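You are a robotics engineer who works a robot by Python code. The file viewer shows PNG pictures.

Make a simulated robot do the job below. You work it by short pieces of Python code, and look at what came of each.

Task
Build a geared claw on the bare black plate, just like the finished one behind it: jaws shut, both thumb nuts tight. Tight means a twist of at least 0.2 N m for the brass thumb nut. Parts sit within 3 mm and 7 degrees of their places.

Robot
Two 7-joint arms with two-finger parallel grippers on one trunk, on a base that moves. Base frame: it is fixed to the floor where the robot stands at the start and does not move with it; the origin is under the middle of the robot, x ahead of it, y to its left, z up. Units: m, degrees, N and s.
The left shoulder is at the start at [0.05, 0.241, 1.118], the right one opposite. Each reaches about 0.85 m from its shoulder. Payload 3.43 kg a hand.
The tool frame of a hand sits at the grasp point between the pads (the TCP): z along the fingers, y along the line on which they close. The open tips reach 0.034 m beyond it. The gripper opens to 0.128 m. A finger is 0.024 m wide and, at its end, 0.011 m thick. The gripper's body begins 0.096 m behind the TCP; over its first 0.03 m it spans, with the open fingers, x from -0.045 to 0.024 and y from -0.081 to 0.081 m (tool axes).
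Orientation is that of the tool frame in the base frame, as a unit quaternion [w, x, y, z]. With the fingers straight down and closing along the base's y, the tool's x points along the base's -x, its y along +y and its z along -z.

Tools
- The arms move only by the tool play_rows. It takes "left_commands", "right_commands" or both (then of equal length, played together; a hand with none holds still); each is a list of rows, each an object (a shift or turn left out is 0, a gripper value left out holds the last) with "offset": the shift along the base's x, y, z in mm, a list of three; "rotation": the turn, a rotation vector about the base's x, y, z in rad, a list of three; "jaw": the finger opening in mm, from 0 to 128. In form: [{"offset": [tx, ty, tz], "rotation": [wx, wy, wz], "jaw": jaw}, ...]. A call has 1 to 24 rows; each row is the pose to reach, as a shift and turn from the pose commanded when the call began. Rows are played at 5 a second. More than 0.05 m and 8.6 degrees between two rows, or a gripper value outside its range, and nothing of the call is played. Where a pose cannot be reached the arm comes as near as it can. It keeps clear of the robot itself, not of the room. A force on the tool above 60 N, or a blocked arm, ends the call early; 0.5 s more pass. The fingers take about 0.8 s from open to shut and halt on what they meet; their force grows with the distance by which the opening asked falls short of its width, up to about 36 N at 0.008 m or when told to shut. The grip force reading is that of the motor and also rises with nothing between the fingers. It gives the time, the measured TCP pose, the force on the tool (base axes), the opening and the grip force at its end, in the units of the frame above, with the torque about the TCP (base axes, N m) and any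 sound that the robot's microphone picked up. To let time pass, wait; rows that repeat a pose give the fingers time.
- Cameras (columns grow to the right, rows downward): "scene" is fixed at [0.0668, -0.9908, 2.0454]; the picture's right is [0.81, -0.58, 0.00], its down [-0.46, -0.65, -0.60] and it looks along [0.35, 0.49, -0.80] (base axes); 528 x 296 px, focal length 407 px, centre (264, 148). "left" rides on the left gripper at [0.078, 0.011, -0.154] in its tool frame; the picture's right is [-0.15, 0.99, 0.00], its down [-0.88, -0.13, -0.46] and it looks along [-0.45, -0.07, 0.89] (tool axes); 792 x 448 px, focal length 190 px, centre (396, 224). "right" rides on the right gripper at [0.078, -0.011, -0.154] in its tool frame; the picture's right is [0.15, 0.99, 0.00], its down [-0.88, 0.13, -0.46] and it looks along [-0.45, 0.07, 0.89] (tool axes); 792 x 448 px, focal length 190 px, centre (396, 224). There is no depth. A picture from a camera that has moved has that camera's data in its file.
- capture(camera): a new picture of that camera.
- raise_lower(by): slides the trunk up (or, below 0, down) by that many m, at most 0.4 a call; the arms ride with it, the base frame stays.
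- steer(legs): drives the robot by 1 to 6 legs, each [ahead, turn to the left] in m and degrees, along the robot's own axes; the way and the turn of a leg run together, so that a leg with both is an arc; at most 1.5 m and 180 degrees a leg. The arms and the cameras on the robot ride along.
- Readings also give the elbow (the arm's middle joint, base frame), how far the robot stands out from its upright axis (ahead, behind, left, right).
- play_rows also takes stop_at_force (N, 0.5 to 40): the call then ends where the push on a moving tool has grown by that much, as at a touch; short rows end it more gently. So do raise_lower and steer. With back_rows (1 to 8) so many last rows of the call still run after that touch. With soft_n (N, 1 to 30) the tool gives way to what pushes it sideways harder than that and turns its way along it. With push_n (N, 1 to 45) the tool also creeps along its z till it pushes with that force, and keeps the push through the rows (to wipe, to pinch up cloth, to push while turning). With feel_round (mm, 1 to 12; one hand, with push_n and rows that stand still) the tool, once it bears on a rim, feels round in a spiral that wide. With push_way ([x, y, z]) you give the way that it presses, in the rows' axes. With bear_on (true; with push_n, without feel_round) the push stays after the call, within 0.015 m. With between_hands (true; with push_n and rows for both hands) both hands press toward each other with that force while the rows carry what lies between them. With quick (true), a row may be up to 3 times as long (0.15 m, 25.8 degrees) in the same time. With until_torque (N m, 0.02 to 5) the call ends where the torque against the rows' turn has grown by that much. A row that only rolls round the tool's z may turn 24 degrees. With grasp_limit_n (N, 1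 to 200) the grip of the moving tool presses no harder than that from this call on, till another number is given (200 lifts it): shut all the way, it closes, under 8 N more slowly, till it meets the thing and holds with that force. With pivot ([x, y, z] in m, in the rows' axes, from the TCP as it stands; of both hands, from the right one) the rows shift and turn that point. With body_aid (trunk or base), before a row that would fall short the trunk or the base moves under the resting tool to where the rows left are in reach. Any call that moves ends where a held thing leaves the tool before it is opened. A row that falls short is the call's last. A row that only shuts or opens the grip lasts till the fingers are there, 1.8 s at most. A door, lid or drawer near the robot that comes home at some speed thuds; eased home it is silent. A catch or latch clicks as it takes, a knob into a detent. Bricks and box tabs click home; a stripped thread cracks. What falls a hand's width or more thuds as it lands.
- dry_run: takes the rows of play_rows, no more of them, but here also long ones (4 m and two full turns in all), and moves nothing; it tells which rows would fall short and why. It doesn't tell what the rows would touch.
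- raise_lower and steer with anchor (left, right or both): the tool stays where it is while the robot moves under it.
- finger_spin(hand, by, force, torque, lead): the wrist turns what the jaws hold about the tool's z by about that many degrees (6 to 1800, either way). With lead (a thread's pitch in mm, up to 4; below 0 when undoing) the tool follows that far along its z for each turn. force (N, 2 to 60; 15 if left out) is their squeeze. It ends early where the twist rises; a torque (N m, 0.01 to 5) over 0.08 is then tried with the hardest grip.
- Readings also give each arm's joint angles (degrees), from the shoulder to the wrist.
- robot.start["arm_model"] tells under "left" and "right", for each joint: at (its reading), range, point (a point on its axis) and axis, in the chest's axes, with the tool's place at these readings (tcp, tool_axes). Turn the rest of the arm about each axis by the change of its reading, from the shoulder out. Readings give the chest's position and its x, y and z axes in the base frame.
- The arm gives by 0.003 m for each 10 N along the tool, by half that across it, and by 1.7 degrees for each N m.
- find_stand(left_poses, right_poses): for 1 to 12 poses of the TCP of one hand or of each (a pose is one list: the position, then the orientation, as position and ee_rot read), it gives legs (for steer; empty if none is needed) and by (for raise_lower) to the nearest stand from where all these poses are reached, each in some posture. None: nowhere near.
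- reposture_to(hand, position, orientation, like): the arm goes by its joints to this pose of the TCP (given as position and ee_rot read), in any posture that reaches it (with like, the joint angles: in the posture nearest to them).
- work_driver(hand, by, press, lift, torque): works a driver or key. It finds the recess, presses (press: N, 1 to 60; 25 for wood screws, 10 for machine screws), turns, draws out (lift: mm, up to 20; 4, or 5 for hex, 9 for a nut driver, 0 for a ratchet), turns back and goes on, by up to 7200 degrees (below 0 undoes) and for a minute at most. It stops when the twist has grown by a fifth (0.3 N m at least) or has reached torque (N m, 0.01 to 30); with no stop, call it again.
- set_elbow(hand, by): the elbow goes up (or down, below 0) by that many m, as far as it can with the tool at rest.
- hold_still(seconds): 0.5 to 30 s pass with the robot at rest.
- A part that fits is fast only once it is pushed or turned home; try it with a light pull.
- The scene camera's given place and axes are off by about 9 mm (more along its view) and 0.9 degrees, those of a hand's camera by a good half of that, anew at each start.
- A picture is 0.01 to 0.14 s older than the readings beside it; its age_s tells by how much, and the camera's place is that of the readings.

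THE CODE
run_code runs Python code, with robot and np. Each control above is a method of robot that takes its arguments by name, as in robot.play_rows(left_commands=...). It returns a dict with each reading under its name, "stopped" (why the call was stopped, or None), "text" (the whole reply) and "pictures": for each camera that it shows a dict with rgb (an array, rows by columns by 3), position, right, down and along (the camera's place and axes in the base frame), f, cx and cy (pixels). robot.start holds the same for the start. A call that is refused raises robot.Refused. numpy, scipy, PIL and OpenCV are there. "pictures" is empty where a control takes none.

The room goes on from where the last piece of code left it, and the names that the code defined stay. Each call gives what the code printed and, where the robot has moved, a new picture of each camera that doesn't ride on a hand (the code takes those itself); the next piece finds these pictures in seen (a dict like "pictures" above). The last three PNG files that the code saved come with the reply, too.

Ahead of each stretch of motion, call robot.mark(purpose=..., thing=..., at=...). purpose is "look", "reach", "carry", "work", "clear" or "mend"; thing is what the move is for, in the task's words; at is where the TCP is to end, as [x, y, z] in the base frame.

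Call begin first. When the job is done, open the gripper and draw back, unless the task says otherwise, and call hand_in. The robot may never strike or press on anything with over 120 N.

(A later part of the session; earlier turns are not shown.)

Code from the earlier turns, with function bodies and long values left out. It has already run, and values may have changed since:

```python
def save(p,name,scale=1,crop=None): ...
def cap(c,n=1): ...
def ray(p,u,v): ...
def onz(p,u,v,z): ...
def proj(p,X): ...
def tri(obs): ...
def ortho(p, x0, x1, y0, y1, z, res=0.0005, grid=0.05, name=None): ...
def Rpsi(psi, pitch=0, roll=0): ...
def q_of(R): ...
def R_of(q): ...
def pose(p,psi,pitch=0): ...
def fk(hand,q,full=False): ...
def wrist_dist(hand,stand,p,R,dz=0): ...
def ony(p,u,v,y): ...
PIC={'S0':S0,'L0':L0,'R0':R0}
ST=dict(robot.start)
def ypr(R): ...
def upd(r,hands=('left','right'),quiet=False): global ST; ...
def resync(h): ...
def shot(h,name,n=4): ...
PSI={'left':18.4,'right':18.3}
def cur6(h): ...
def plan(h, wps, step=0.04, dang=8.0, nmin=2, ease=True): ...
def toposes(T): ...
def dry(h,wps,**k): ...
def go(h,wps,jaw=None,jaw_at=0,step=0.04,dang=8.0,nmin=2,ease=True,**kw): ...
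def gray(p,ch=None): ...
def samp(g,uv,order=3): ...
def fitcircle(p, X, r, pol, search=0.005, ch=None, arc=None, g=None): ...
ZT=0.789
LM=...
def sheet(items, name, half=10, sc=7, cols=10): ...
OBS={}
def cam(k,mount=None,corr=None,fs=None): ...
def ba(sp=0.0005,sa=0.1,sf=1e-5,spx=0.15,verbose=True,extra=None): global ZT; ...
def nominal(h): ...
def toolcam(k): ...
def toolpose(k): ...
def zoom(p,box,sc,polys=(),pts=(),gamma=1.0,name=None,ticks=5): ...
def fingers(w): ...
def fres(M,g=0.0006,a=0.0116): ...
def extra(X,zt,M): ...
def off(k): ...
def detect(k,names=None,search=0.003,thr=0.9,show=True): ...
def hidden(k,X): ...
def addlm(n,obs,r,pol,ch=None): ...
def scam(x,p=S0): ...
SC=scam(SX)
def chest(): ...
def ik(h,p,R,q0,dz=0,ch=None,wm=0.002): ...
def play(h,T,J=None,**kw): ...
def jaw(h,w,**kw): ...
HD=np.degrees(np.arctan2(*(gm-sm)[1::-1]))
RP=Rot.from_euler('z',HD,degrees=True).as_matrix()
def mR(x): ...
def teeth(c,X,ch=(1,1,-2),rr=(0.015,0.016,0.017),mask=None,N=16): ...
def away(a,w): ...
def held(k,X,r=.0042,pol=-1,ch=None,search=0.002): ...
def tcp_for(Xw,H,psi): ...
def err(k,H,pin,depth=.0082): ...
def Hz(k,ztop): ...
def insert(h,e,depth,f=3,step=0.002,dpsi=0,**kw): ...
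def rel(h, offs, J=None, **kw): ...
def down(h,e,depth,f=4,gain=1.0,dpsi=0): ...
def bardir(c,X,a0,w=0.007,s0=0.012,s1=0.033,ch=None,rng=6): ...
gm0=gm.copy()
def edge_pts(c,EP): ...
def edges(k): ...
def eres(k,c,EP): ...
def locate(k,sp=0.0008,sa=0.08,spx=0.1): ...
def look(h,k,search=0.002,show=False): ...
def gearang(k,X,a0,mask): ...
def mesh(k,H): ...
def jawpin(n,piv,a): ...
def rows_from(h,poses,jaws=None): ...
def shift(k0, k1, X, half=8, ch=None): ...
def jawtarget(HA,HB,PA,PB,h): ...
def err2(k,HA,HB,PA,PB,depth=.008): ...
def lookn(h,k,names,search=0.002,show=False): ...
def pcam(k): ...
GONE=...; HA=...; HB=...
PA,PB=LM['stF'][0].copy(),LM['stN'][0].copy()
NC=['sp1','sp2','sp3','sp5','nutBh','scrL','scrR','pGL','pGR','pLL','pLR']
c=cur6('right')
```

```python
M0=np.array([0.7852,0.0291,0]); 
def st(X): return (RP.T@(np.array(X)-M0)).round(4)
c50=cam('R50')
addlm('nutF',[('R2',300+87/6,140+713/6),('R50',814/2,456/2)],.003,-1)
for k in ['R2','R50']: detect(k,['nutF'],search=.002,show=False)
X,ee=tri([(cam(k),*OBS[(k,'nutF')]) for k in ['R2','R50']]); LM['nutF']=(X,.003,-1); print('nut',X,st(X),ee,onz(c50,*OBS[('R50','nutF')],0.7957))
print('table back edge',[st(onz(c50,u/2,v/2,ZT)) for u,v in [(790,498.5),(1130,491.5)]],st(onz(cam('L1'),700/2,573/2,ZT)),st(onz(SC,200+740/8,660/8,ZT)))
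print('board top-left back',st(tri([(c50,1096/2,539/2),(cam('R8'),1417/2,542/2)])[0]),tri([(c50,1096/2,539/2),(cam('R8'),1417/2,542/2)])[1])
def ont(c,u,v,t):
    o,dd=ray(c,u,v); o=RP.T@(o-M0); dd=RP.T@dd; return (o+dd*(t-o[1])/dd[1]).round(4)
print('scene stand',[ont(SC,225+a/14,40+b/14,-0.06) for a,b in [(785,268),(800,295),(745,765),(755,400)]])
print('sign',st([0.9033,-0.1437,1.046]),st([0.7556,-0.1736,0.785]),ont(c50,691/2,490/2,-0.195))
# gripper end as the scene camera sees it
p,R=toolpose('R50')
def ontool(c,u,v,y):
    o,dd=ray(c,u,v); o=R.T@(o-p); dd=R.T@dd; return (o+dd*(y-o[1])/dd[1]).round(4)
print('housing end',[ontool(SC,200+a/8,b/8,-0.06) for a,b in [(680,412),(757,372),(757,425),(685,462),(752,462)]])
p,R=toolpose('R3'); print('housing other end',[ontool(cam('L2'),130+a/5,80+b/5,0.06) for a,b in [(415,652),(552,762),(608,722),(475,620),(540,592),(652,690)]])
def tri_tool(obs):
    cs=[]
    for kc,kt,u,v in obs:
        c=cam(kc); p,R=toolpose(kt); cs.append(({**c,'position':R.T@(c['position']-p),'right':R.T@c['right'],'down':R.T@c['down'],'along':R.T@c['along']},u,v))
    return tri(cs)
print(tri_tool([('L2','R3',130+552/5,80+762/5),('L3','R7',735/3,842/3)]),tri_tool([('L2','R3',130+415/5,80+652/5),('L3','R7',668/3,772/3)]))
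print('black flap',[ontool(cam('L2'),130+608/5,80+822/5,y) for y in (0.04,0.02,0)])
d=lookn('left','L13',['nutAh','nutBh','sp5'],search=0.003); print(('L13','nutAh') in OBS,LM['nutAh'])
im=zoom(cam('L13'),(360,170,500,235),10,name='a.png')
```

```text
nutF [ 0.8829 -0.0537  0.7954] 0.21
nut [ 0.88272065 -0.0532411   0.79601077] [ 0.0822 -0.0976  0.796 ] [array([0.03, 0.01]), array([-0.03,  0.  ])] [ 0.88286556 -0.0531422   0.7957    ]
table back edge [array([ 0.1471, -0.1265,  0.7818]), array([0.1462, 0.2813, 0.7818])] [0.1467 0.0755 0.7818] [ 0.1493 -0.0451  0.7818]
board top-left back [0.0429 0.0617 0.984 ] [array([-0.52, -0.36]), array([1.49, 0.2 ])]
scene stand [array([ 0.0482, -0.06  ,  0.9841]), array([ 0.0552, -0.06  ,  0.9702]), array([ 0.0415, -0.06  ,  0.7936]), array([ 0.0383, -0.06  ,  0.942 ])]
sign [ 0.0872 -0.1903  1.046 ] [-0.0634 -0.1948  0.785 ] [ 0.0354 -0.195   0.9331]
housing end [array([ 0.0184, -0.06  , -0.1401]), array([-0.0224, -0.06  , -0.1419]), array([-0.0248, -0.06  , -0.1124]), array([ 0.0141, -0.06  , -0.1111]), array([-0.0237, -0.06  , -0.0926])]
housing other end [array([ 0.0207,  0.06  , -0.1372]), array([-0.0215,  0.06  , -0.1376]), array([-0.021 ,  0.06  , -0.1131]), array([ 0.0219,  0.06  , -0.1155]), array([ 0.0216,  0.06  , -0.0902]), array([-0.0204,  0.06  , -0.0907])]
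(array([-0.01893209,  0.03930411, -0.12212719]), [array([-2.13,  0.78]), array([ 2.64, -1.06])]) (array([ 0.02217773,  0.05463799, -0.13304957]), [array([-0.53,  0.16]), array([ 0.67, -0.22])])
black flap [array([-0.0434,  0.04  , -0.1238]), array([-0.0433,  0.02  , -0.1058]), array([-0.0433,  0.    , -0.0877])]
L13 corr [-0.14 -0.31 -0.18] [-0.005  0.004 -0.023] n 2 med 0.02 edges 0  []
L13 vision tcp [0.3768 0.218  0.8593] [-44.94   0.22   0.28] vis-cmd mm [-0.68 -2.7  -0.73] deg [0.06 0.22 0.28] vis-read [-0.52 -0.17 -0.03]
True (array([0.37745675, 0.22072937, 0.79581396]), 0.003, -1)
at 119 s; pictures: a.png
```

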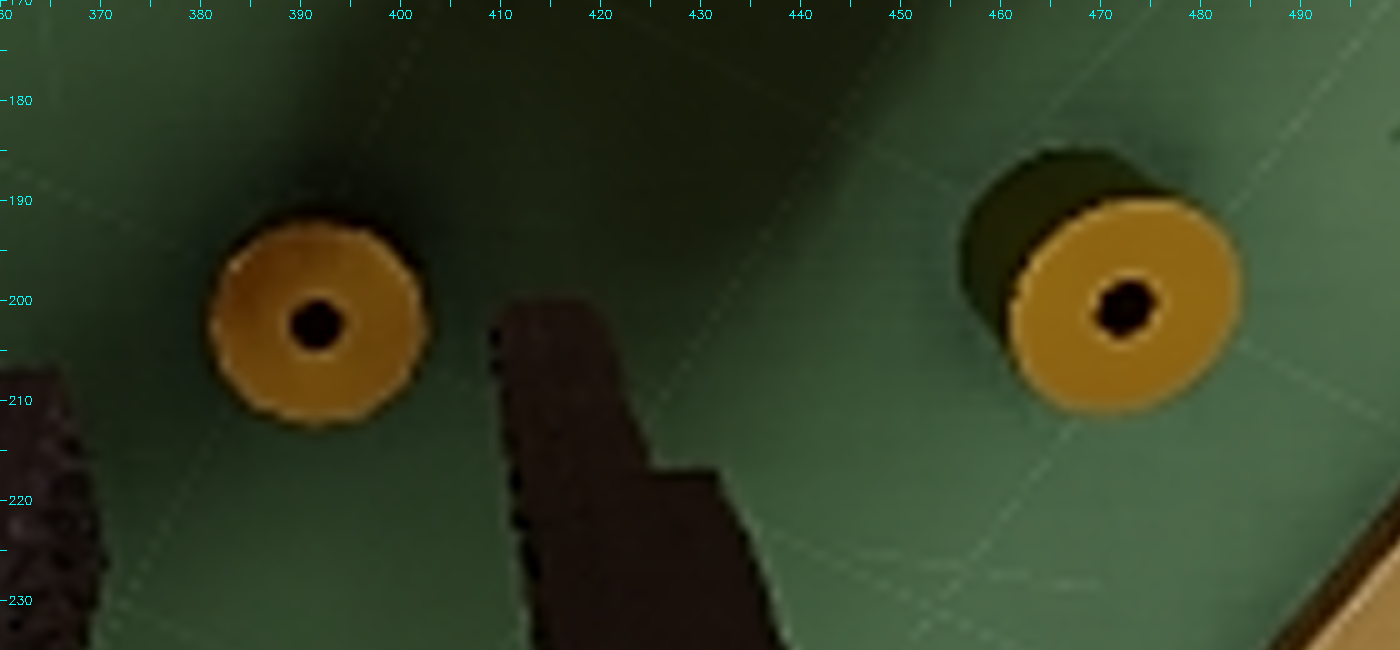

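```python
def outline(c,X,ch=(1,0,-1)):
    th=np.radians(np.arange(0,360,3.)); rr=np.arange(0.0105,0.016,0.00005); g=gray(c,ch)
    P_=X+rr[None,:,None]*np.c_[np.cos(th),np.sin(th),0*th][:,None,:]; v=samp(g,proj(c,P_)); r=rr[np.argmin(np.gradient(v,axis=1),axis=1)]
    F={n:((r-r.mean())*np.exp(1j*n*th)).mean() for n in (8,10,12,14,16)}; print('r',r.mean().round(5),{n:round(abs(a)*2000,2) for n,a in F.items()})
    return (np.degrees(np.angle(F[12]))/12+15)%30
nA=LM['nutAh'][0]; fl=outline(cam('L13'),nA); print('flat normal',fl,outline(cam('L3'),nA))
psi=-45+((fl+45+15)%30-15); print(psi)
robot.mark(purpose='reach',thing='brass thumb nut',at=[nA[0],nA[1],0.821])
tgt=np.r_[nA[:2],0.8208,psi,0,0]-d*[.6,.6,.6,0,.7,.7]
go('left',[tgt+[0,0,.02,0,0,0],tgt],step=0.008,stop_at_force=5)
d=lookn('left','L14',['nutAh','nutBh','sp5'],search=0.003); p,R=toolpose('L14'); H=R.T@(nA-p); print(H*1000)
im=zoom(toolcam('L14'),(355,180,430,245),12,gamma=.7,name='a.png',pts=[[0,0,H[2]]])
```

```text
r 0.01279 {8: np.float64(0.05), 10: np.float64(0.04), 12: np.float64(0.07), 14: np.float64(0.02), 16: np.float64(0.03)}
r 0.01345 {8: np.float64(0.27), 10: np.float64(0.23), 12: np.float64(0.06), 14: np.float64(0.21), 16: np.float64(0.14)}
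flat normal 16.844636411650438 15.240452631912763
-43.15536358834956
t 121.3 stopped None ["left joints allow a turn about the tool's z of: [210.0, -170.0]"] chest [0.1444, 0.0232, 1.029]
  left [0.3764, 0.2194, 0.8205] [-43.07   0.06   0.15] F [0.2, 0.4, 1.0] T [0.01, 0.02, 0.01] w 0.0434 gf 0.1 q [113.8, 35.4, -106.1, 136.0, 102.1, -75.2, 35.0]
   cmd [  0.3779   0.2223   0.8212 -43.1554  -0.1569  -0.1947] read-cmd mm [-1.47 -2.95 -0.74]
L14 corr [-0.84 -0.34 -1.01] [-0.021  0.055  0.027] n 2 med 0.03 edges 0  []
L14 vision tcp [0.3762 0.2199 0.8202] [-43.13   0.17   0.18] vis-cmd mm [-1.7  -2.49 -1.04] deg [0.03 0.33 0.37] vis-read [-0.24  0.46 -0.3 ]
[-0.27463329  1.44670172 24.38902696]
at 121 s; pictures: scene, a.png
```

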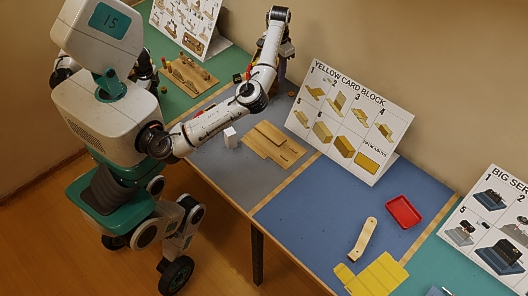

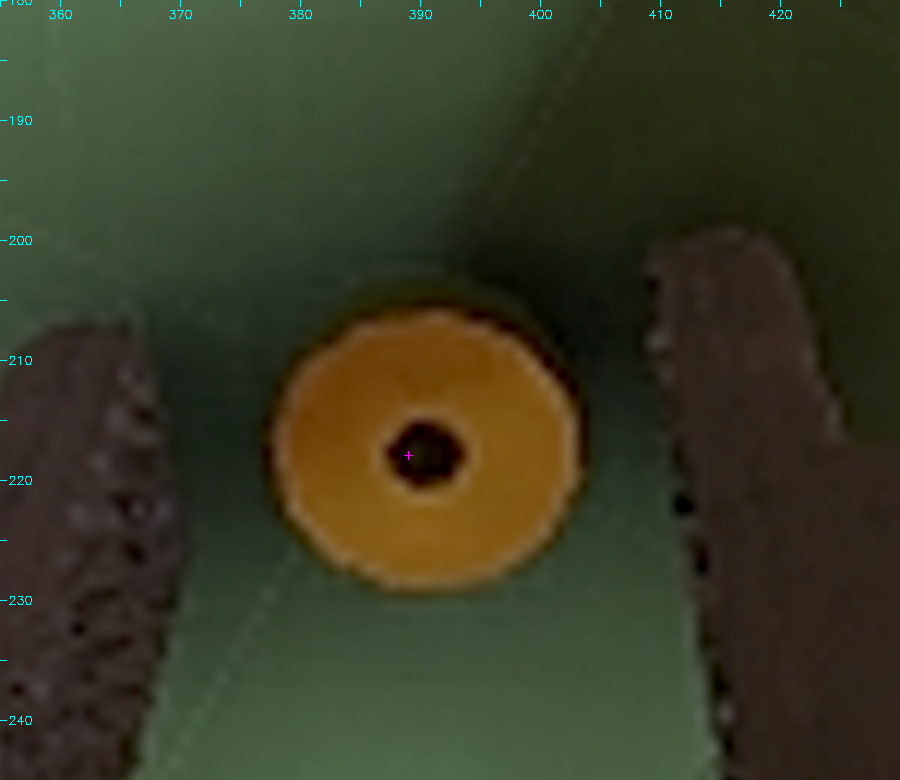

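```python
jaw('left',0); GONE.add('nutAh')
shot('left','L15'); H=held('L15',[0,0,H[2]],r=.0032,ch=(1,0,-1)); print(H*1000)
P_N=LM['stN'][0].copy()
tgt=tcp_for(P_N+[0,0,.014+.004],H,-30)-np.array([0,-.0005,-.0005,0,.1,.1])
robot.mark(purpose='carry',thing='brass thumb nut',at=[tgt[0],tgt[1],0.868])
c=cur6('left')
go('left',[[c[0],c[1],0.915,c[3]],[tgt[0],tgt[1],0.925,-30],tgt+[0,0,.03,0,0,0],tgt],step=0.033)
NN=['sp1','sp2','sp5','scrL','scrR','pGL','pGR','stF']
d=lookn('left','L16',NN,search=0.002,show=True); H2=held('L16',H,r=.0032,ch=(1,0,-1)); print(H2*1000,held('L16',H,r=.0129,pol=1,ch=(1,0,-1))*1000); e=err('L16',H,P_N,.014)
im=zoom(cam('L16'),(320,150,470,270),8,gamma=.7,name='a.png',pts=[P_N]); save(PIC['L16'],'l.png',2)
```

```text
t 122.2 stopped None ["left joints allow a turn about the tool's z of: [210.0, -170.0]"] chest [0.1444, 0.0232, 1.029]
  left [0.3763, 0.2194, 0.8206] [-43.07   0.06   0.15] F [-0.2, 0.3, 0.1] T [0.02, -0.01, 0.0] w 0.024 gf 36.3 q [113.8, 35.4, -106.1, 136.0, 102.1, -75.2, 35.0]
[-0.12697048  0.07141542 24.38902696]
t 124.9 stopped None ["left joints allow a turn about the tool's z of: [220.0, -90.0]"] chest [0.1444, 0.0232, 1.0289]
  left [0.4927, 0.0056, 0.8723] [-30.13   0.35   0.45] F [0.1, 0.6, -0.2] T [-0.01, 0.03, -0.01] w 0.024 gf 35.1 q [117.7, -9.8, -100.0, 88.4, 117.9, -77.4, 44.3]
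   RESYNC
L16 corr [-0.42  0.02  0.55] [0.042 0.029 0.101] n 7 med 0.07 edges 40 0.05 [('stF', [3.4, -2.5])]
L16 vision tcp [0.493  0.0058 0.8724] [-30.     0.34   0.37] vis-cmd mm [0.34 0.16 0.14] deg [ 0.13 -0.02 -0.08] vis-read [0.34 0.16 0.14]
[-0.17123737  0.13971319 24.38902696] [ 0.7076715  -0.30669975 24.38902696]
hole bottom - pin top (mm) [-2.34 -3.48  3.39]
at 125 s; pictures: scene, sheet.png, a.png, l.png
```

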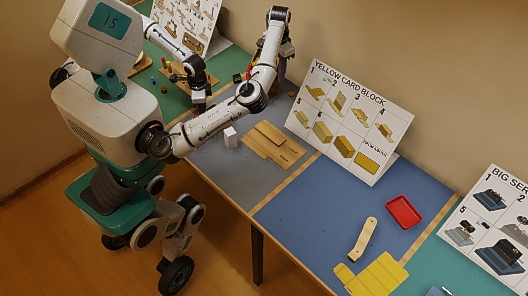

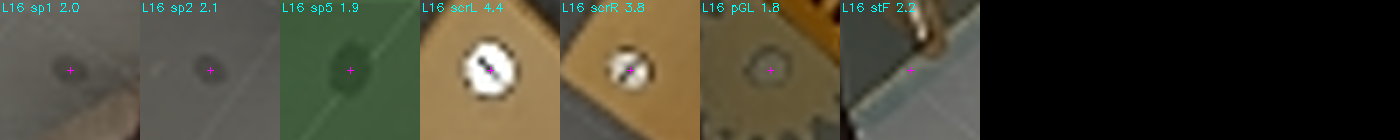

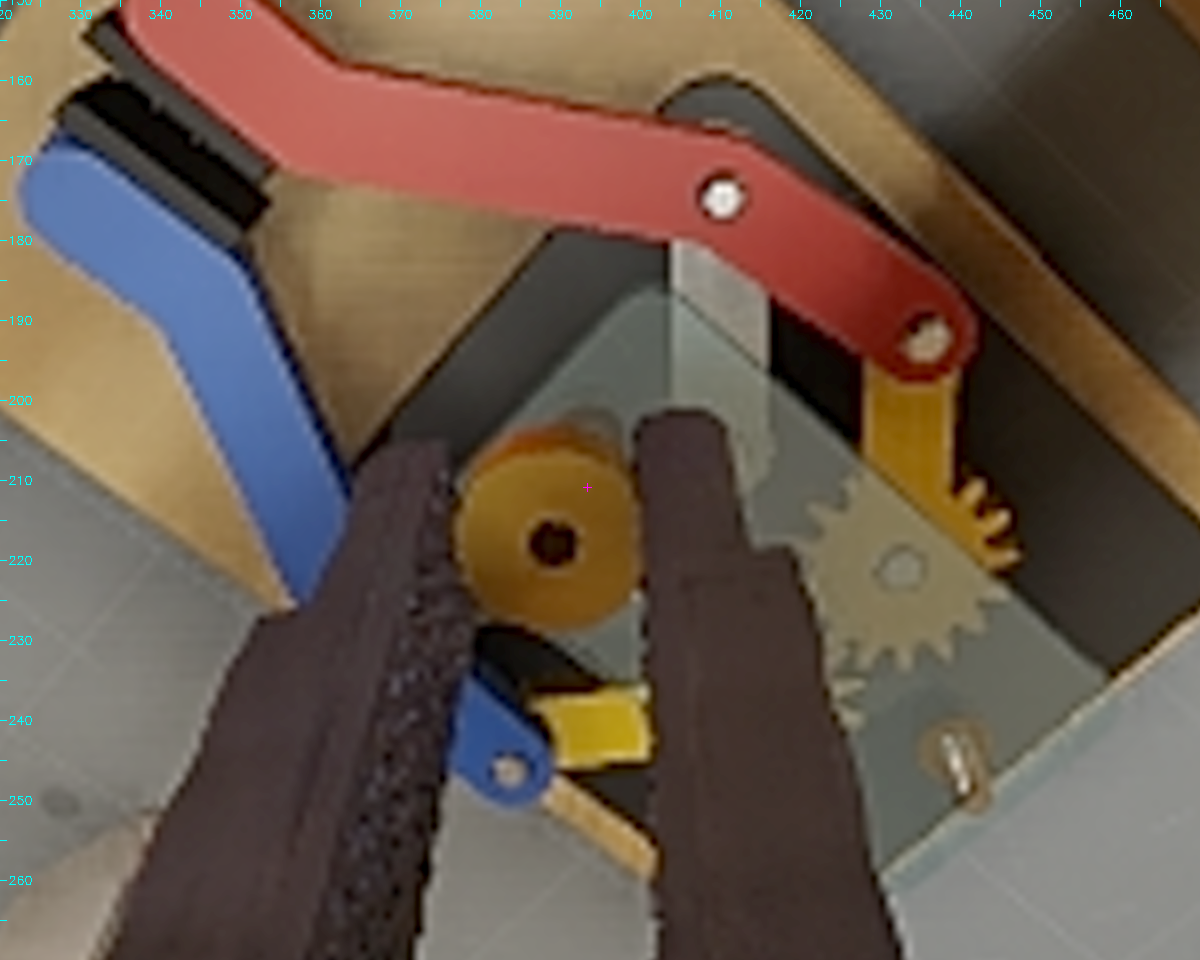

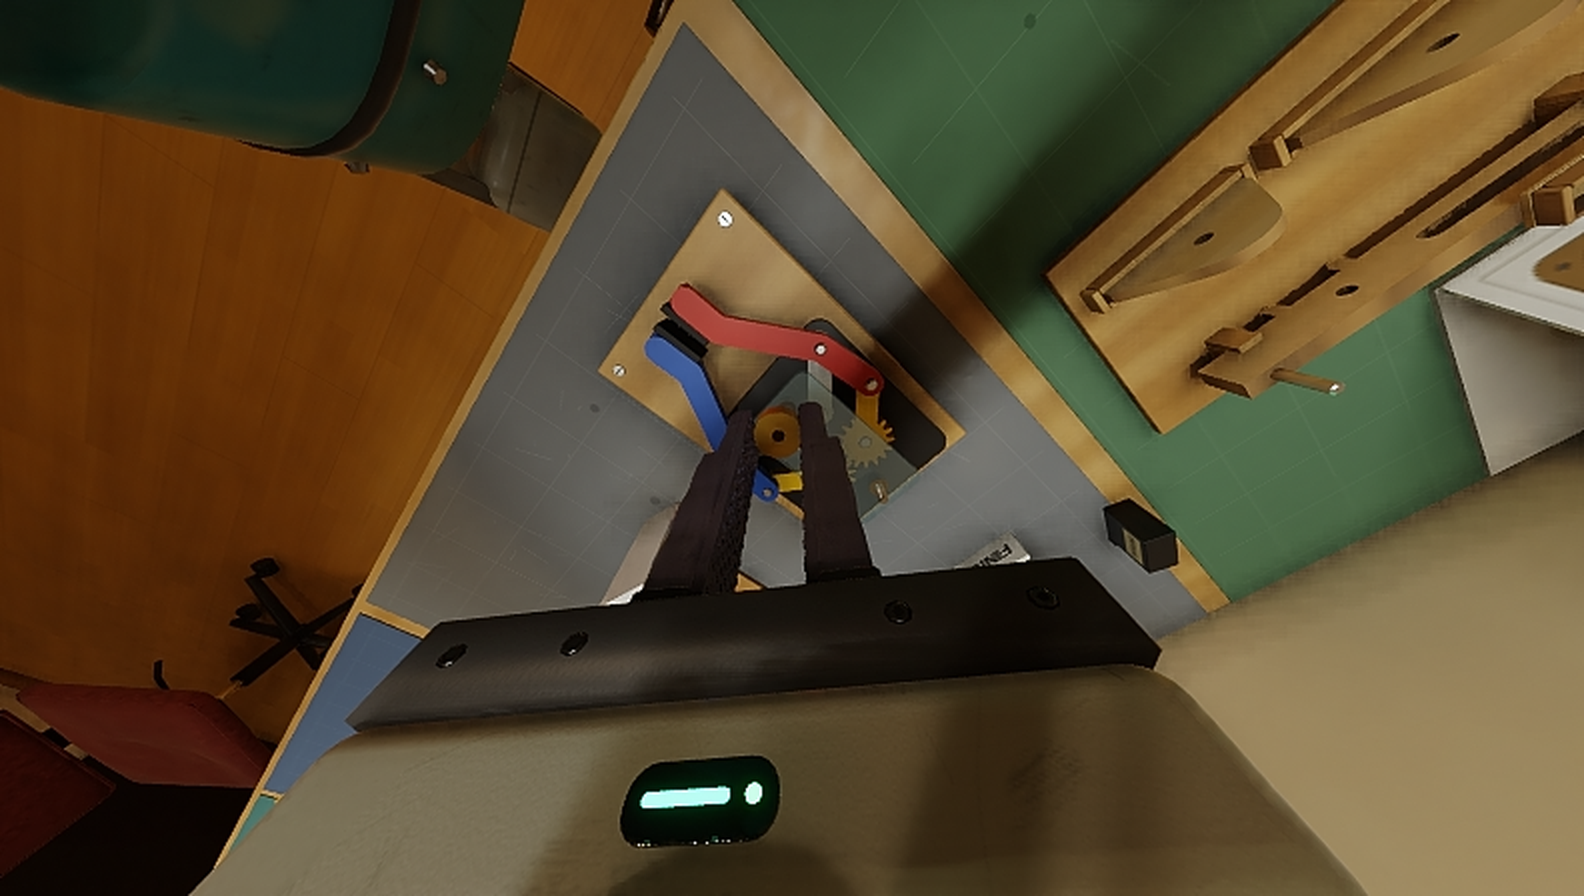

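```python
NN=['sp1','sp2','sp5','scrL','scrR','pGL']
p,R=toolpose('L16'); a=ypr(R); want=P_N-Rpsi(a[0],0.05,0.05)@(H+[0,0,.014]); dd=(want-p)*1000; print(dd)
rel('left',[[dd[0]*.7,dd[1]*.7,-.8,0,.05-a[1],.05-a[2]],[dd[0],dd[1],-2.0,0,.05-a[1],.05-a[2]]])
d=lookn('left','L17',NN,search=0.0015); e=err('L17',H,P_N,.014)
if np.linalg.norm(e[:2])<0.0011:
    x,y=-e[:2]*900; z0=e[2]*1000
    rel('left',[[x,y,-z] for z in (max(0,z0-.5),z0+.7,z0+2,z0+3.3,z0+4.6,z0+6)],stop_at_force=4)
    d=lookn('left','L18',NN,search=0.0015); e=err('L18',H,P_N,.014); print(held('L18',H,r=.0032,ch=(1,0,-1))*1000)
    im=zoom(cam('L18'),(320,150,470,270),8,gamma=.7,name='a.png',pts=[P_N])
```

```text
[ 2.61664169  3.5736915  -3.38366549]
t 125.8 stopped None ["left joints allow a turn about the tool's z of: [220.0, -90.0]"] chest [0.1444, 0.0232, 1.0288]
  left [0.4973, 0.0109, 0.8703] [-29.91  -0.3   -0.2 ] F [0.0, 0.3, -0.8] T [0.0, 0.01, 0.0] w 0.024 gf 35.9 q [116.9, -9.2, -100.3, 87.8, 118.0, -77.8, 43.1]
   cmd [  0.4953   0.0092   0.8703 -30.1299   0.0672   0.129 ] read-cmd mm [1.98 1.73 0.  ]
L17 corr [-0.87 -1.11  0.79] [-0.037  0.04   0.057] n 5 med 0.03 edges 42 0.08 []
L17 vision tcp [0.4965 0.0104 0.8707] [-30.    -0.2   -0.13] vis-cmd mm [1.14 1.21 0.45] deg [ 0.13 -0.27 -0.26] vis-read [-0.85 -0.52  0.45]
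hole bottom - pin top (mm) [0.6  1.03 1.69]
at 126 s; pictures: scene
```

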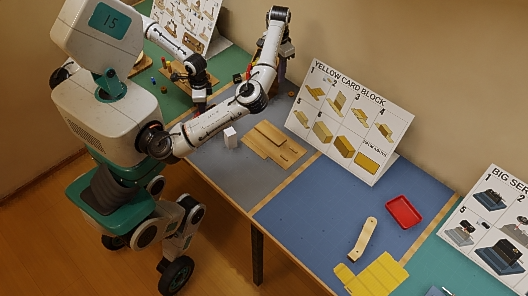

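```python
rel('left',[[-.35,-.6,-.5,0,.1,.05],[-.35,-.6,-1.0,0,.1,.05]])
d=lookn('left','L18',NN,search=0.0015); e=err('L18',H,P_N,.014)
if np.linalg.norm(e[:2])<0.0011:
    x,y=-e[:2]*700; z0=e[2]*1000
    rel('left',[[x,y,-z] for z in (max(0,z0-.5),z0+.7,z0+2,z0+3.3,z0+4.6,z0+6)],stop_at_force=4)
    d=lookn('left','L19',NN,search=0.0015); e=err('L19',H,P_N,.014); print(held('L19',H,r=.0032,ch=(1,0,-1))*1000)
    im=zoom(cam('L19'),(320,150,470,270),8,gamma=.7,name='a.png',pts=[P_N])
```

```text
t 126.3 stopped None ["left joints allow a turn about the tool's z of: [220.0, -90.0]"] chest [0.1444, 0.0232, 1.0288]
  left [0.4959, 0.01, 0.8689] [-29.91  -0.3   -0.2 ] F [-0.4, 0.3, -0.6] T [-0.01, 0.04, 0.0] w 0.024 gf 36.0 q [116.8, -9.4, -100.4, 87.5, 117.9, -77.8, 43.0]
   cmd [  0.495    0.0086   0.8693 -30.1299   0.1672   0.179 ] read-cmd mm [ 0.93  1.43 -0.4 ]
L18 corr [-0.49 -0.73 -0.05] [-0.014  0.021  0.028] n 5 med 0.02 edges 43 0.08 []
L18 vision tcp [0.4974 0.0099 0.87  ] [-29.99  -0.13  -0.04] vis-cmd mm [2.43 1.3  0.68] deg [ 0.13 -0.3  -0.22] vis-read [ 1.5  -0.12  1.08]
hole bottom - pin top (mm) [1.61 0.55 0.93]
at 126 s; pictures: scene
```

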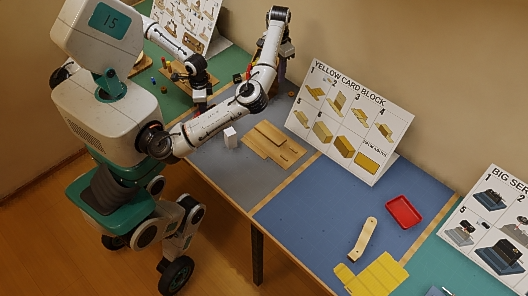

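```python
for k in ['L16','L17','L18']:
    cp,cR=np.array(PIC[k]['chest'][0]),np.array(PIC[k]['chest'][1]).T; t_,R=fk('left',PIC[k]['q']); print(k,(cp+cR@t_).round(4),ypr(cR@R).round(2),PIC[k]['age_s'],PIC[k]['std'])
for i in range(3):
    d=lookn('left','L18_%d'%i,NN,search=0.0015); e=err('L18_%d'%i,H,P_N,.014); print(PIC['L18_%d'%i]['age_s'])
r=robot.capture(camera='left'); print(r['text'][:600])
```

```text
L16 [0.4933 0.006  0.8739] [-30.01   0.32   0.39] 0.038 2.430036601119479
L17 [0.497  0.0109 0.8717] [-30.    -0.25  -0.09] 0.025 3.9462111243814206
L18 [0.4981 0.0104 0.8708] [-30.    -0.23  -0.02] 0.043 2.7324337459484895
L18_0 corr [-0.47 -0.75 -0.05] [-0.009  0.025  0.023] n 5 med 0.03 edges 41 0.08 []
L18_0 vision tcp [0.4974 0.0099 0.87  ] [-30.    -0.14  -0.04] vis-cmd mm [2.44 1.29 0.68] deg [ 0.13 -0.31 -0.22] vis-read [ 1.51 -0.14  1.08]
hole bottom - pin top (mm) [1.62 0.54 0.92]
0.043
L18_1 corr [-0.48 -0.74 -0.04] [-0.011  0.021  0.021] n 5 med 0.02 edges 43 0.08 []
L18_1 vision tcp [0.4974 0.0099 0.87  ] [-30.    -0.13  -0.04] vis-cmd mm [2.44 1.3  0.69] deg [ 0.13 -0.3  -0.22] vis-read [ 1.5  -0.13  1.09]
hole bottom - pin top (mm) [1.61 0.55 0.93]
0.043
L18_2 corr [-0.49 -0.73 -0.06] [-0.012  0.02   0.026] n 5 med 0.02 edges 44 0.08 []
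L18_2 vision tcp [0.4974 0.0099 0.87  ] [-30.    -0.13  -0.04] vis-cmd mm [2.43 1.31 0.67] deg [ 0.13 -0.3  -0.22] vis-read [ 1.5  -0.12  1.07]
hole bottom - pin top (mm) [1.61 0.56 0.92]
0.043
taken
at 126 s; pictures: none, as the robot has not moved
```

```python
x,y=-e[:2]*800; z0=e[2]*1000
rel('left',[[x,y,-z] for z in (0.2,z0+.7,z0+2,z0+3.3,z0+4.6,z0+6)],stop_at_force=4)
d=lookn('left','L19',NN,search=0.0015); e=err('L19',H,P_N,.014); print(held('L19',H,r=.0032,ch=(1,0,-1))*1000)
im=zoom(cam('L19'),(350,180,430,250),12,gamma=.7,name='a.png',pts=[P_N])
```

```text
t 127.8 stopped None ["left joints allow a turn about the tool's z of: [220.0, -90.0]"] chest [0.1443, 0.023, 1.0288]
  left [0.4961, 0.0103, 0.865] [-30.02  -0.16  -0.28] F [-1.6, -1.7, 0.6] T [-0.07, 0.07, -0.01] w 0.024 gf 35.8 q [116.2, -9.2, -100.7, 88.2, 117.4, -77.1, 43.4]
   RESYNC
L19 corr [ 0.08 -0.73  0.47] [ 0.04  -0.002  0.019] n 5 med 0.02 edges 41 0.06 []
L19 vision tcp [0.4961 0.0101 0.8643] [-30.02  -0.15  -0.3 ] vis-cmd mm [-0.05 -0.23 -0.69] deg [-0.    0.01 -0.02] vis-read [-0.05 -0.23 -0.69]
hole bottom - pin top (mm) [ 0.16  0.6  -4.74]
[-0.07860281  0.08979421 24.38902696]
at 128 s; pictures: scene, a.png
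```

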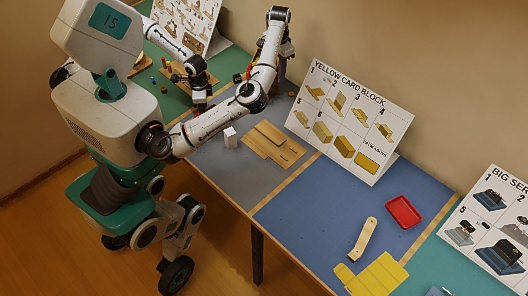

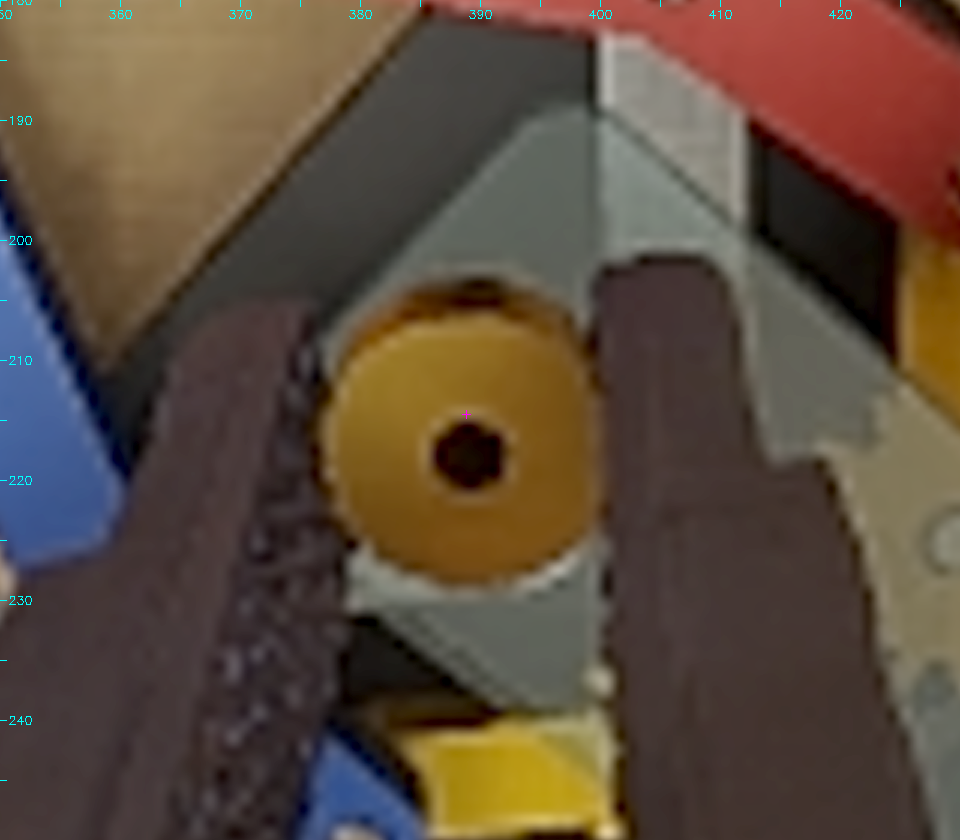

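```python
rel('left',[[-.25,-.35,-z] for z in (0.6,1.6,2.6,3.6,4.6,5.6,6.6,7.6)],stop_at_force=3.5)
d=lookn('left','L20',NN,search=0.0015); e=err('L20',H,P_N,.014); print(held('L20',H,r=.0032,ch=(1,0,-1))*1000)
im=zoom(cam('L20'),(350,180,430,250),12,gamma=.7,name='a.png',pts=[P_N])
```

```text
t 129.4 stopped stopped in row 6 (left hand): the force on the tool changed by as much as was asked; the commanded pose now lies on the row's line, as far along as the tool got ["left joints allow a turn about the tool's z of: [220.0, -90.0]", "stopped in row 6 (left hand): the force on the tool changed by as much as was asked; the commanded pose now lies on the row's line, as far along as the tool got"] chest [0.1444, 0.0232, 1.0288]
  left [0.4961, 0.0098, 0.8623] [-29.91  -0.19  -0.17] F [0.3, -1.3, 1.3] T [-0.02, 0.05, -0.02] w 0.0229 gf 35.3 q [116.0, -9.4, -100.8, 88.2, 117.1, -77.0, 43.7]
   RESYNC
L20 corr [-0.27 -0.51  1.02] [-0.064  0.02   0.129] n 5 med 0.02 edges 42 0.07 []
L20 vision tcp [0.4957 0.0095 0.8615] [-29.99  -0.19  -0.21] vis-cmd mm [-0.43 -0.32 -0.78] deg [-0.09  0.   -0.04] vis-read [-0.43 -0.32 -0.78]
hole bottom - pin top (mm) [-0.21  0.08 -7.54]
[-0.35239372  0.06840906 24.38902696]
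at 129 s; pictures: scene, a.png
```

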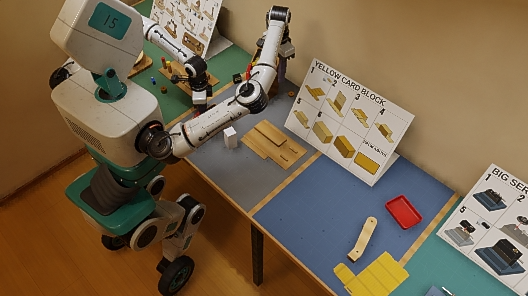

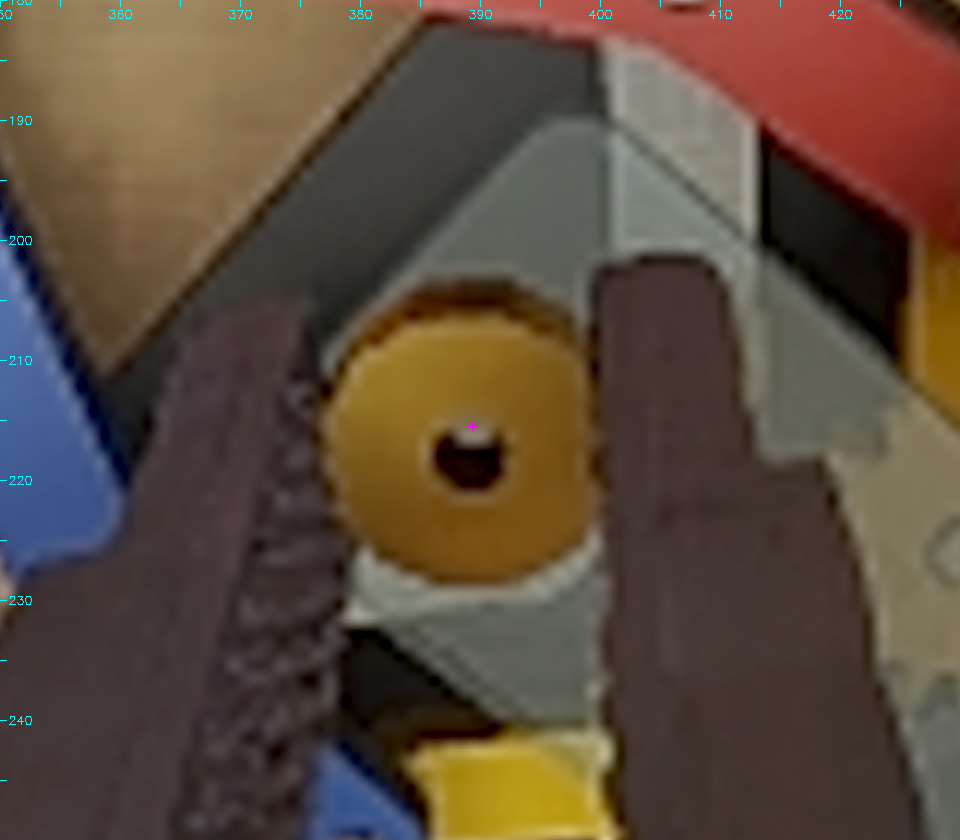

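```python
robot.mark(purpose='work',thing='brass thumb nut',at=[0.4958,0.0094,0.857])
r=upd(robot.finger_spin(hand='left',by=1800,force=15,torque=0.3,lead=1.0),('left',)); resync('left')
d=lookn('left','L21',NN,search=0.002); save(PIC['L21'],'l.png',2)
def nutz(k,P_,z0):
    c=cam(k); uv,s,C=fitcircle(c,[P_[0],P_[1],z0],.0034,-1,.002,ch=(1,0,-1)); o,dd=ray(c,*uv); t=((P_[:2]-o[:2])@dd[:2])/(dd[:2]@dd[:2]); X=o+t*dd; print('nut top',X.round(4),'side',((X-P_)[:2]*1000).round(2)); return X
X=nutz('L21',P_N,0.833)
im=zoom(cam('L21'),(350,180,430,250),12,gamma=.7,name='a.png',pts=[P_N,X])
```

```text
t 187.1 stopped None ['fingers rolled: 1460.0', 'strokes: 9'] chest [0.144, 0.0228, 1.0245]
  left [0.496, 0.0094, 0.8562] [136.31   0.06   0.15] F [-1.1, 0.5, -0.3] T [0.0, 0.0, 0.03] w 0.0366 gf 0.1 q [86.0, -11.0, -74.0, 88.2, 85.6, -106.6, -144.1]
L21 corr [ 1.   -1.35  0.37] [-0.013  0.02   0.015] n 4 med 0.08 edges 91 0.09 [('sp1', [-0.2, -0.7])]
L21 vision tcp [0.4955 0.0094 0.8569] [136.27   0.31   0.08] vis-cmd mm [-0.54  0.01  0.67] deg [-0.04  0.24 -0.07] vis-read [-0.54  0.01  0.67]
nut top [0.4957 0.0093 0.8323] side [-0.12 -0.08]
at 187 s; pictures: scene, l.png, a.png
```

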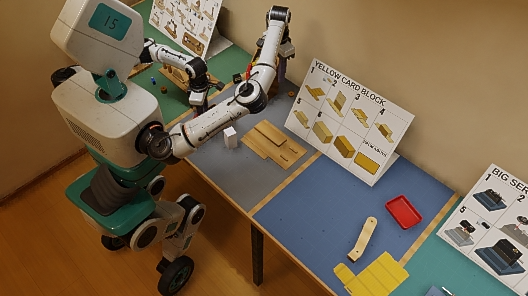

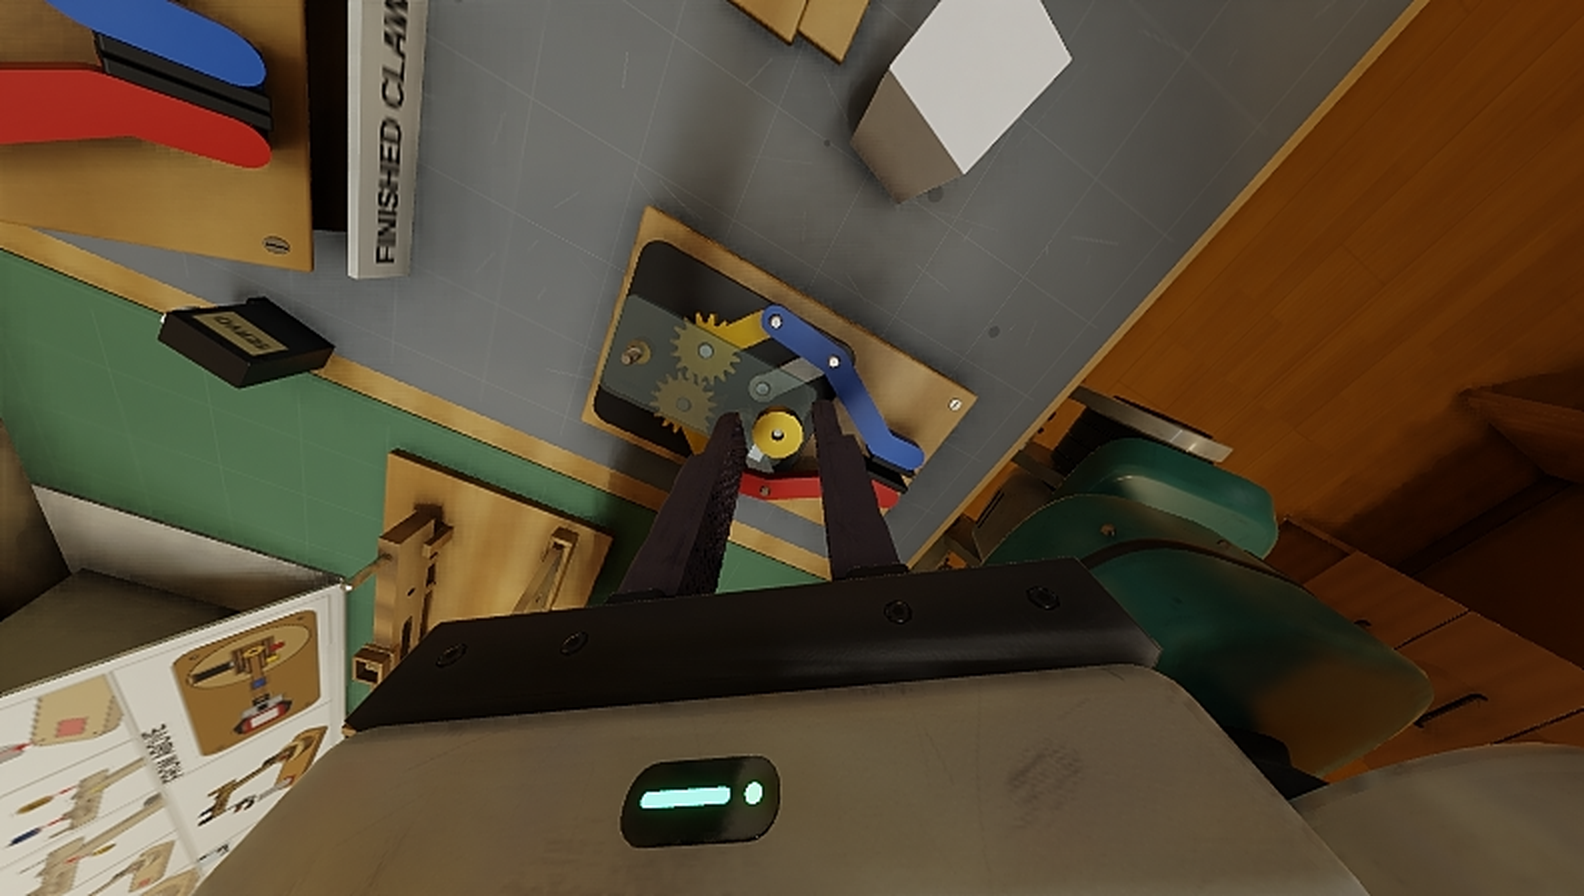

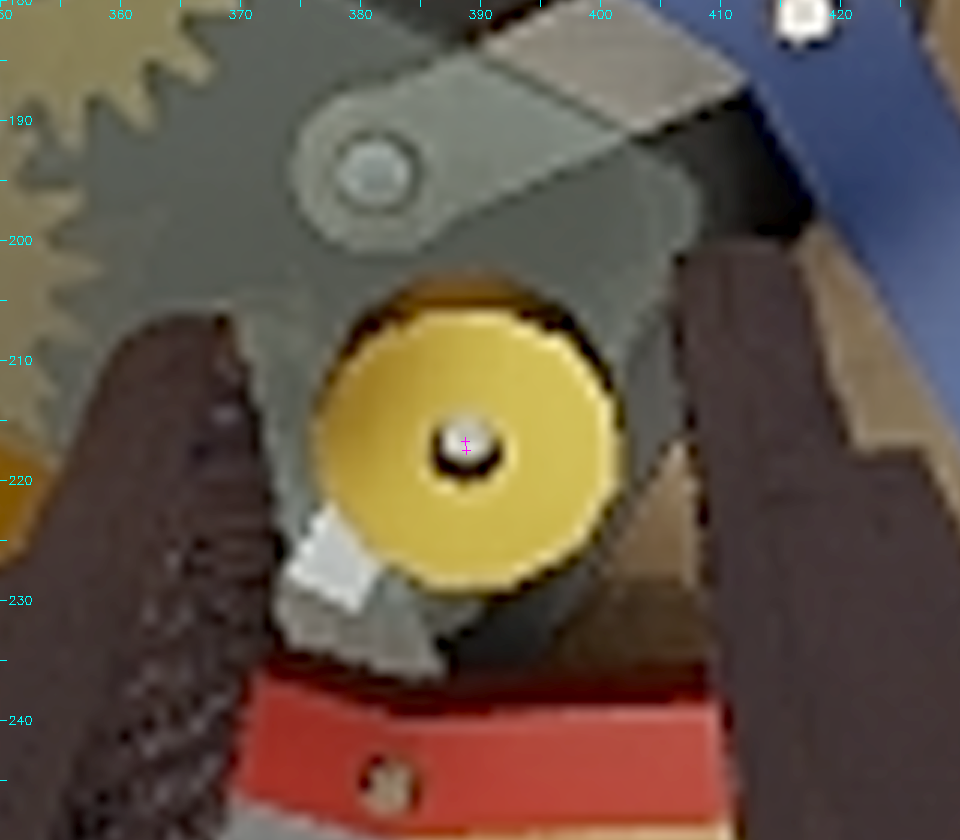

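```python
print(r['text']); print([k for k in r.keys()])
```

```text
t: 187.1
left_position: [0.496, 0.0094, 0.8562]
left_ee_rot: [0.001, 0.928, -0.372, -0.001]
left_ft_force: [-1.1, 0.5, -0.3]
left_mean force: [-0.23, -0.09, 0.31]
left_torque: [0.0, 0.0, 0.03]
left_gripper_width: 0.0366
left_gripper_force: 0.1
left_joint angles: [86.0, -11.0, -74.0, 88.2, 85.6, -106.6, -144.1]
left_elbow: [0.4261, 0.2905, 1.0117]
right_position: [0.7732, -0.089, 1.0084]
right_ee_rot: [0.003, 0.0, 1.0, 0.0]
right_ft_force: [-1.1, -0.6, 0.2]
right_mean force: [-0.1, 0.02, 0.07]
right_torque: [0.0, 0.04, 0.01]
right_gripper_width: 0.0398
right_gripper_force: 0.0
right_joint angles: [118.0, 33.1, -100.6, 54.8, -73.7, 107.3, -139.7]
right_elbow: [0.5417, -0.2585, 1.1471]
trunk travel left (down, up): [-0.199, 0.202]
robot x, y, heading: [0.1471, 0.0236, 18.3]
stands out: [0.61, 0.28, 0.3, 0.457]
chest position: [0.144, 0.0228, 1.0245]
chest axes: [[0.9491, 0.3149, 0.0], [-0.3149, 0.9491, 0.0], [0.0, 0.0, 1.0]]
fingers rolled: 1460.0
strokes: 9
['stopped', 'text', 't', 'left_position', 'left_ee_rot', 'left_ft_force', 'left_mean force', 'left_torque', 'left_gripper_width', 'left_gripper_force', 'left_joint angles', 'left_elbow', 'right_position', 'right_ee_rot', 'right_ft_force', 'right_mean force', 'right_torque', 'right_gripper_width', 'right_gripper_force', 'right_joint angles', 'right_elbow', 'trunk travel left (down, up)', 'robot x, y, heading', 'stands out', 'chest position', 'chest axes', 'fingers rolled', 'strokes', 'pictures']
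at 187 s; pictures: none, as the robot has not moved
```

```python
r=upd(robot.finger_spin(hand='left',by=720,force=15,torque=0.3,lead=1.0),('left',)); resync('left')
d=lookn('left','L22',['sp2','scrR','scrL','sp5','pGL','pGR','pLR'],search=0.002)
X=nutz('L22',P_N,0.832)
im=zoom(cam('L22'),(350,180,430,250),12,gamma=.7,name='a.png',pts=[P_N,X])
```

```text
t 215.6 stopped the twist at the wrist rose to the torque asked for ['fingers rolled: 196.0', 'strokes: 5', 'stopped: the twist at the wrist rose to the torque asked for'] chest [0.1438, 0.0236, 1.0288]
  left [0.4962, 0.0096, 0.8565] [-44.92  -0.06  -0.15] F [-0.3, -0.6, -0.2] T [0.0, -0.02, 0.01] w 0.0371 gf 0.0 q [90.4, -9.6, -78.6, 88.4, 90.2, -101.2, 34.8]
L22 corr [ 0.62 -0.61  0.8 ] [-0.003 -0.024  0.018] n 4 med 0.04 edges 28 0.06 [('pLR', [0.6, -4.1])]
L22 vision tcp [0.4962 0.0091 0.8573] [-44.99  -0.01  -0.26] vis-cmd mm [ 0.   -0.51  0.85] deg [-0.07  0.06 -0.12] vis-read [ 0.   -0.51  0.85]
nut top [0.4958 0.0093 0.8328] side [-0.02 -0.01]
at 216 s; pictures: scene, a.png
```

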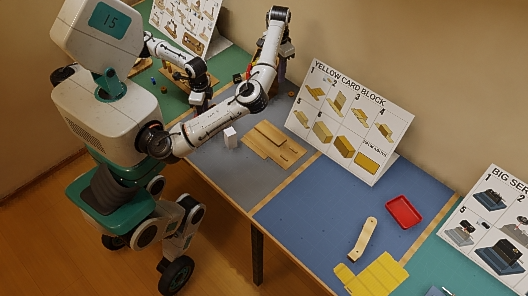

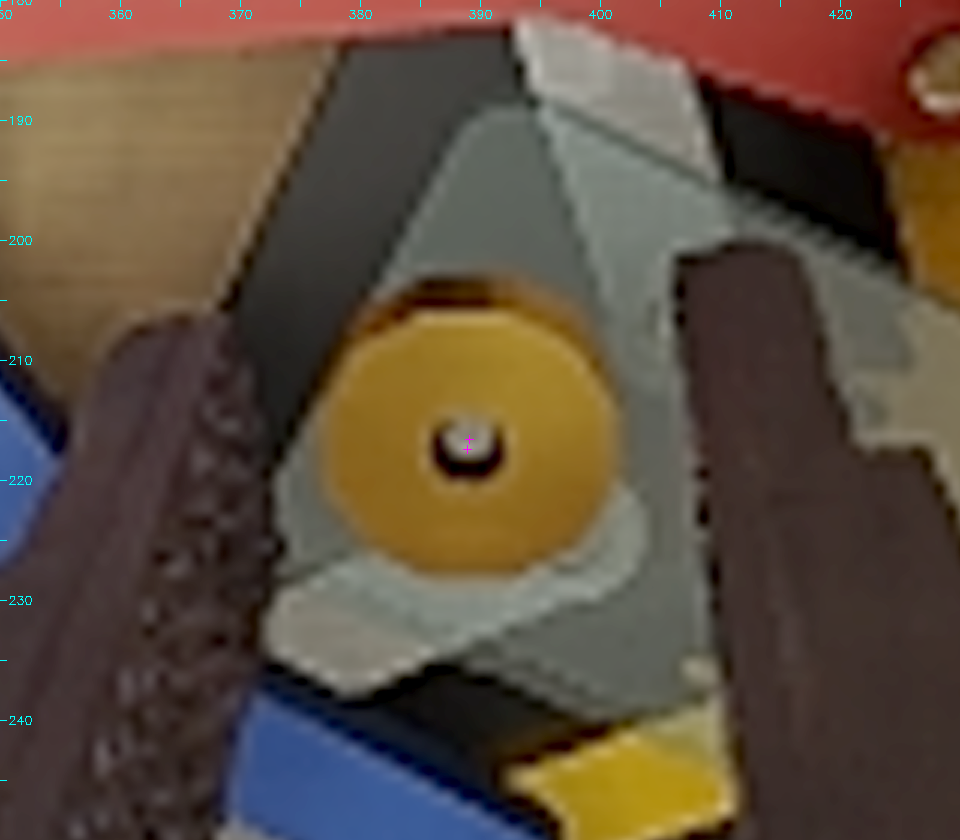

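```python
PSI['left']=-45
def PW(s,t,z): return gm0+RP@np.array([s,t,z])
t0=PW(-0.1235,-0.0015,0.862)
robot.mark(purpose='reach',thing='jaws',at=PW(-0.1235,0,0.844).tolist())
c=cur6('left')
rel('left',[[0,0,10],[0,0,22]])
go('left',[[0.46,0.003,0.895,-105],[t0[0],t0[1],0.885,HD-180],[*t0,HD-180]],jaw=58,step=0.03,dang=8.3)
NJ=['sp1','sp2','scrR','scrL','sp5','pGL','pGR','stF','nutBh']
d=lookn('left','L23',NJ,search=0.002,show=True); save(PIC['L23'],'l.png',2)
p,R=toolpose('L23'); print(RP.T@(p+R@[0,0,.03]-gm0))
im=ortho(pcam('L23'),-0.15,0.06,-0.065,0.065,0.8215,res=0.00018,grid=0.02,name='a.png')
```

```text
t 216.5 stopped None ["left joints allow a turn about the tool's z of: [200.0, -140.0]"] chest [0.1448, 0.0232, 1.0289]
  left [0.4948, 0.0102, 0.8801] [-44.92  -0.06  -0.15] F [0.8, 0.1, 0.1] T [-0.02, 0.02, 0.01] w 0.0371 gf 0.0 q [95.5, -9.2, -79.1, 87.7, 95.3, -100.2, 34.6]
   cmd [  0.4962   0.0096   0.8785 -44.9224  -0.0621  -0.1497] read-cmd mm [-1.4  0.6  1.6]
t 220.2 stopped None ["left joints allow a turn about the tool's z of: [90.0, -260.0]"] chest [0.1447, 0.023, 1.029]
  left [0.4241, -0.0038, 0.8618] [-170.13   -0.25   -0.21] F [-0.4, -1.1, 0.0] T [-0.03, -0.01, 0.0] w 0.0578 gf 0.0 q [97.3, -9.7, -82.4, 101.4, 98.2, -95.0, -76.7]
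   cmd [   0.4238   -0.0045    0.862  -170.2789   -0.        0.    ] read-cmd mm [ 0.3   0.71 -0.2 ]
L23 corr [ 0.64 -0.39 -0.03] [ 0.105 -0.     0.035] n 7 med 0.06 edges 58 0.12 []
L23 vision tcp [ 0.4231 -0.0045  0.8612] [-170.31   -0.16   -0.23] vis-cmd mm [-0.66  0.   -0.78] deg [-0.03 -0.16 -0.23] vis-read [-0.96 -0.71 -0.58]
[-0.12407117 -0.00126424  0.83121805]
at 220 s; pictures: scene, sheet.png, l.png, a.png
```

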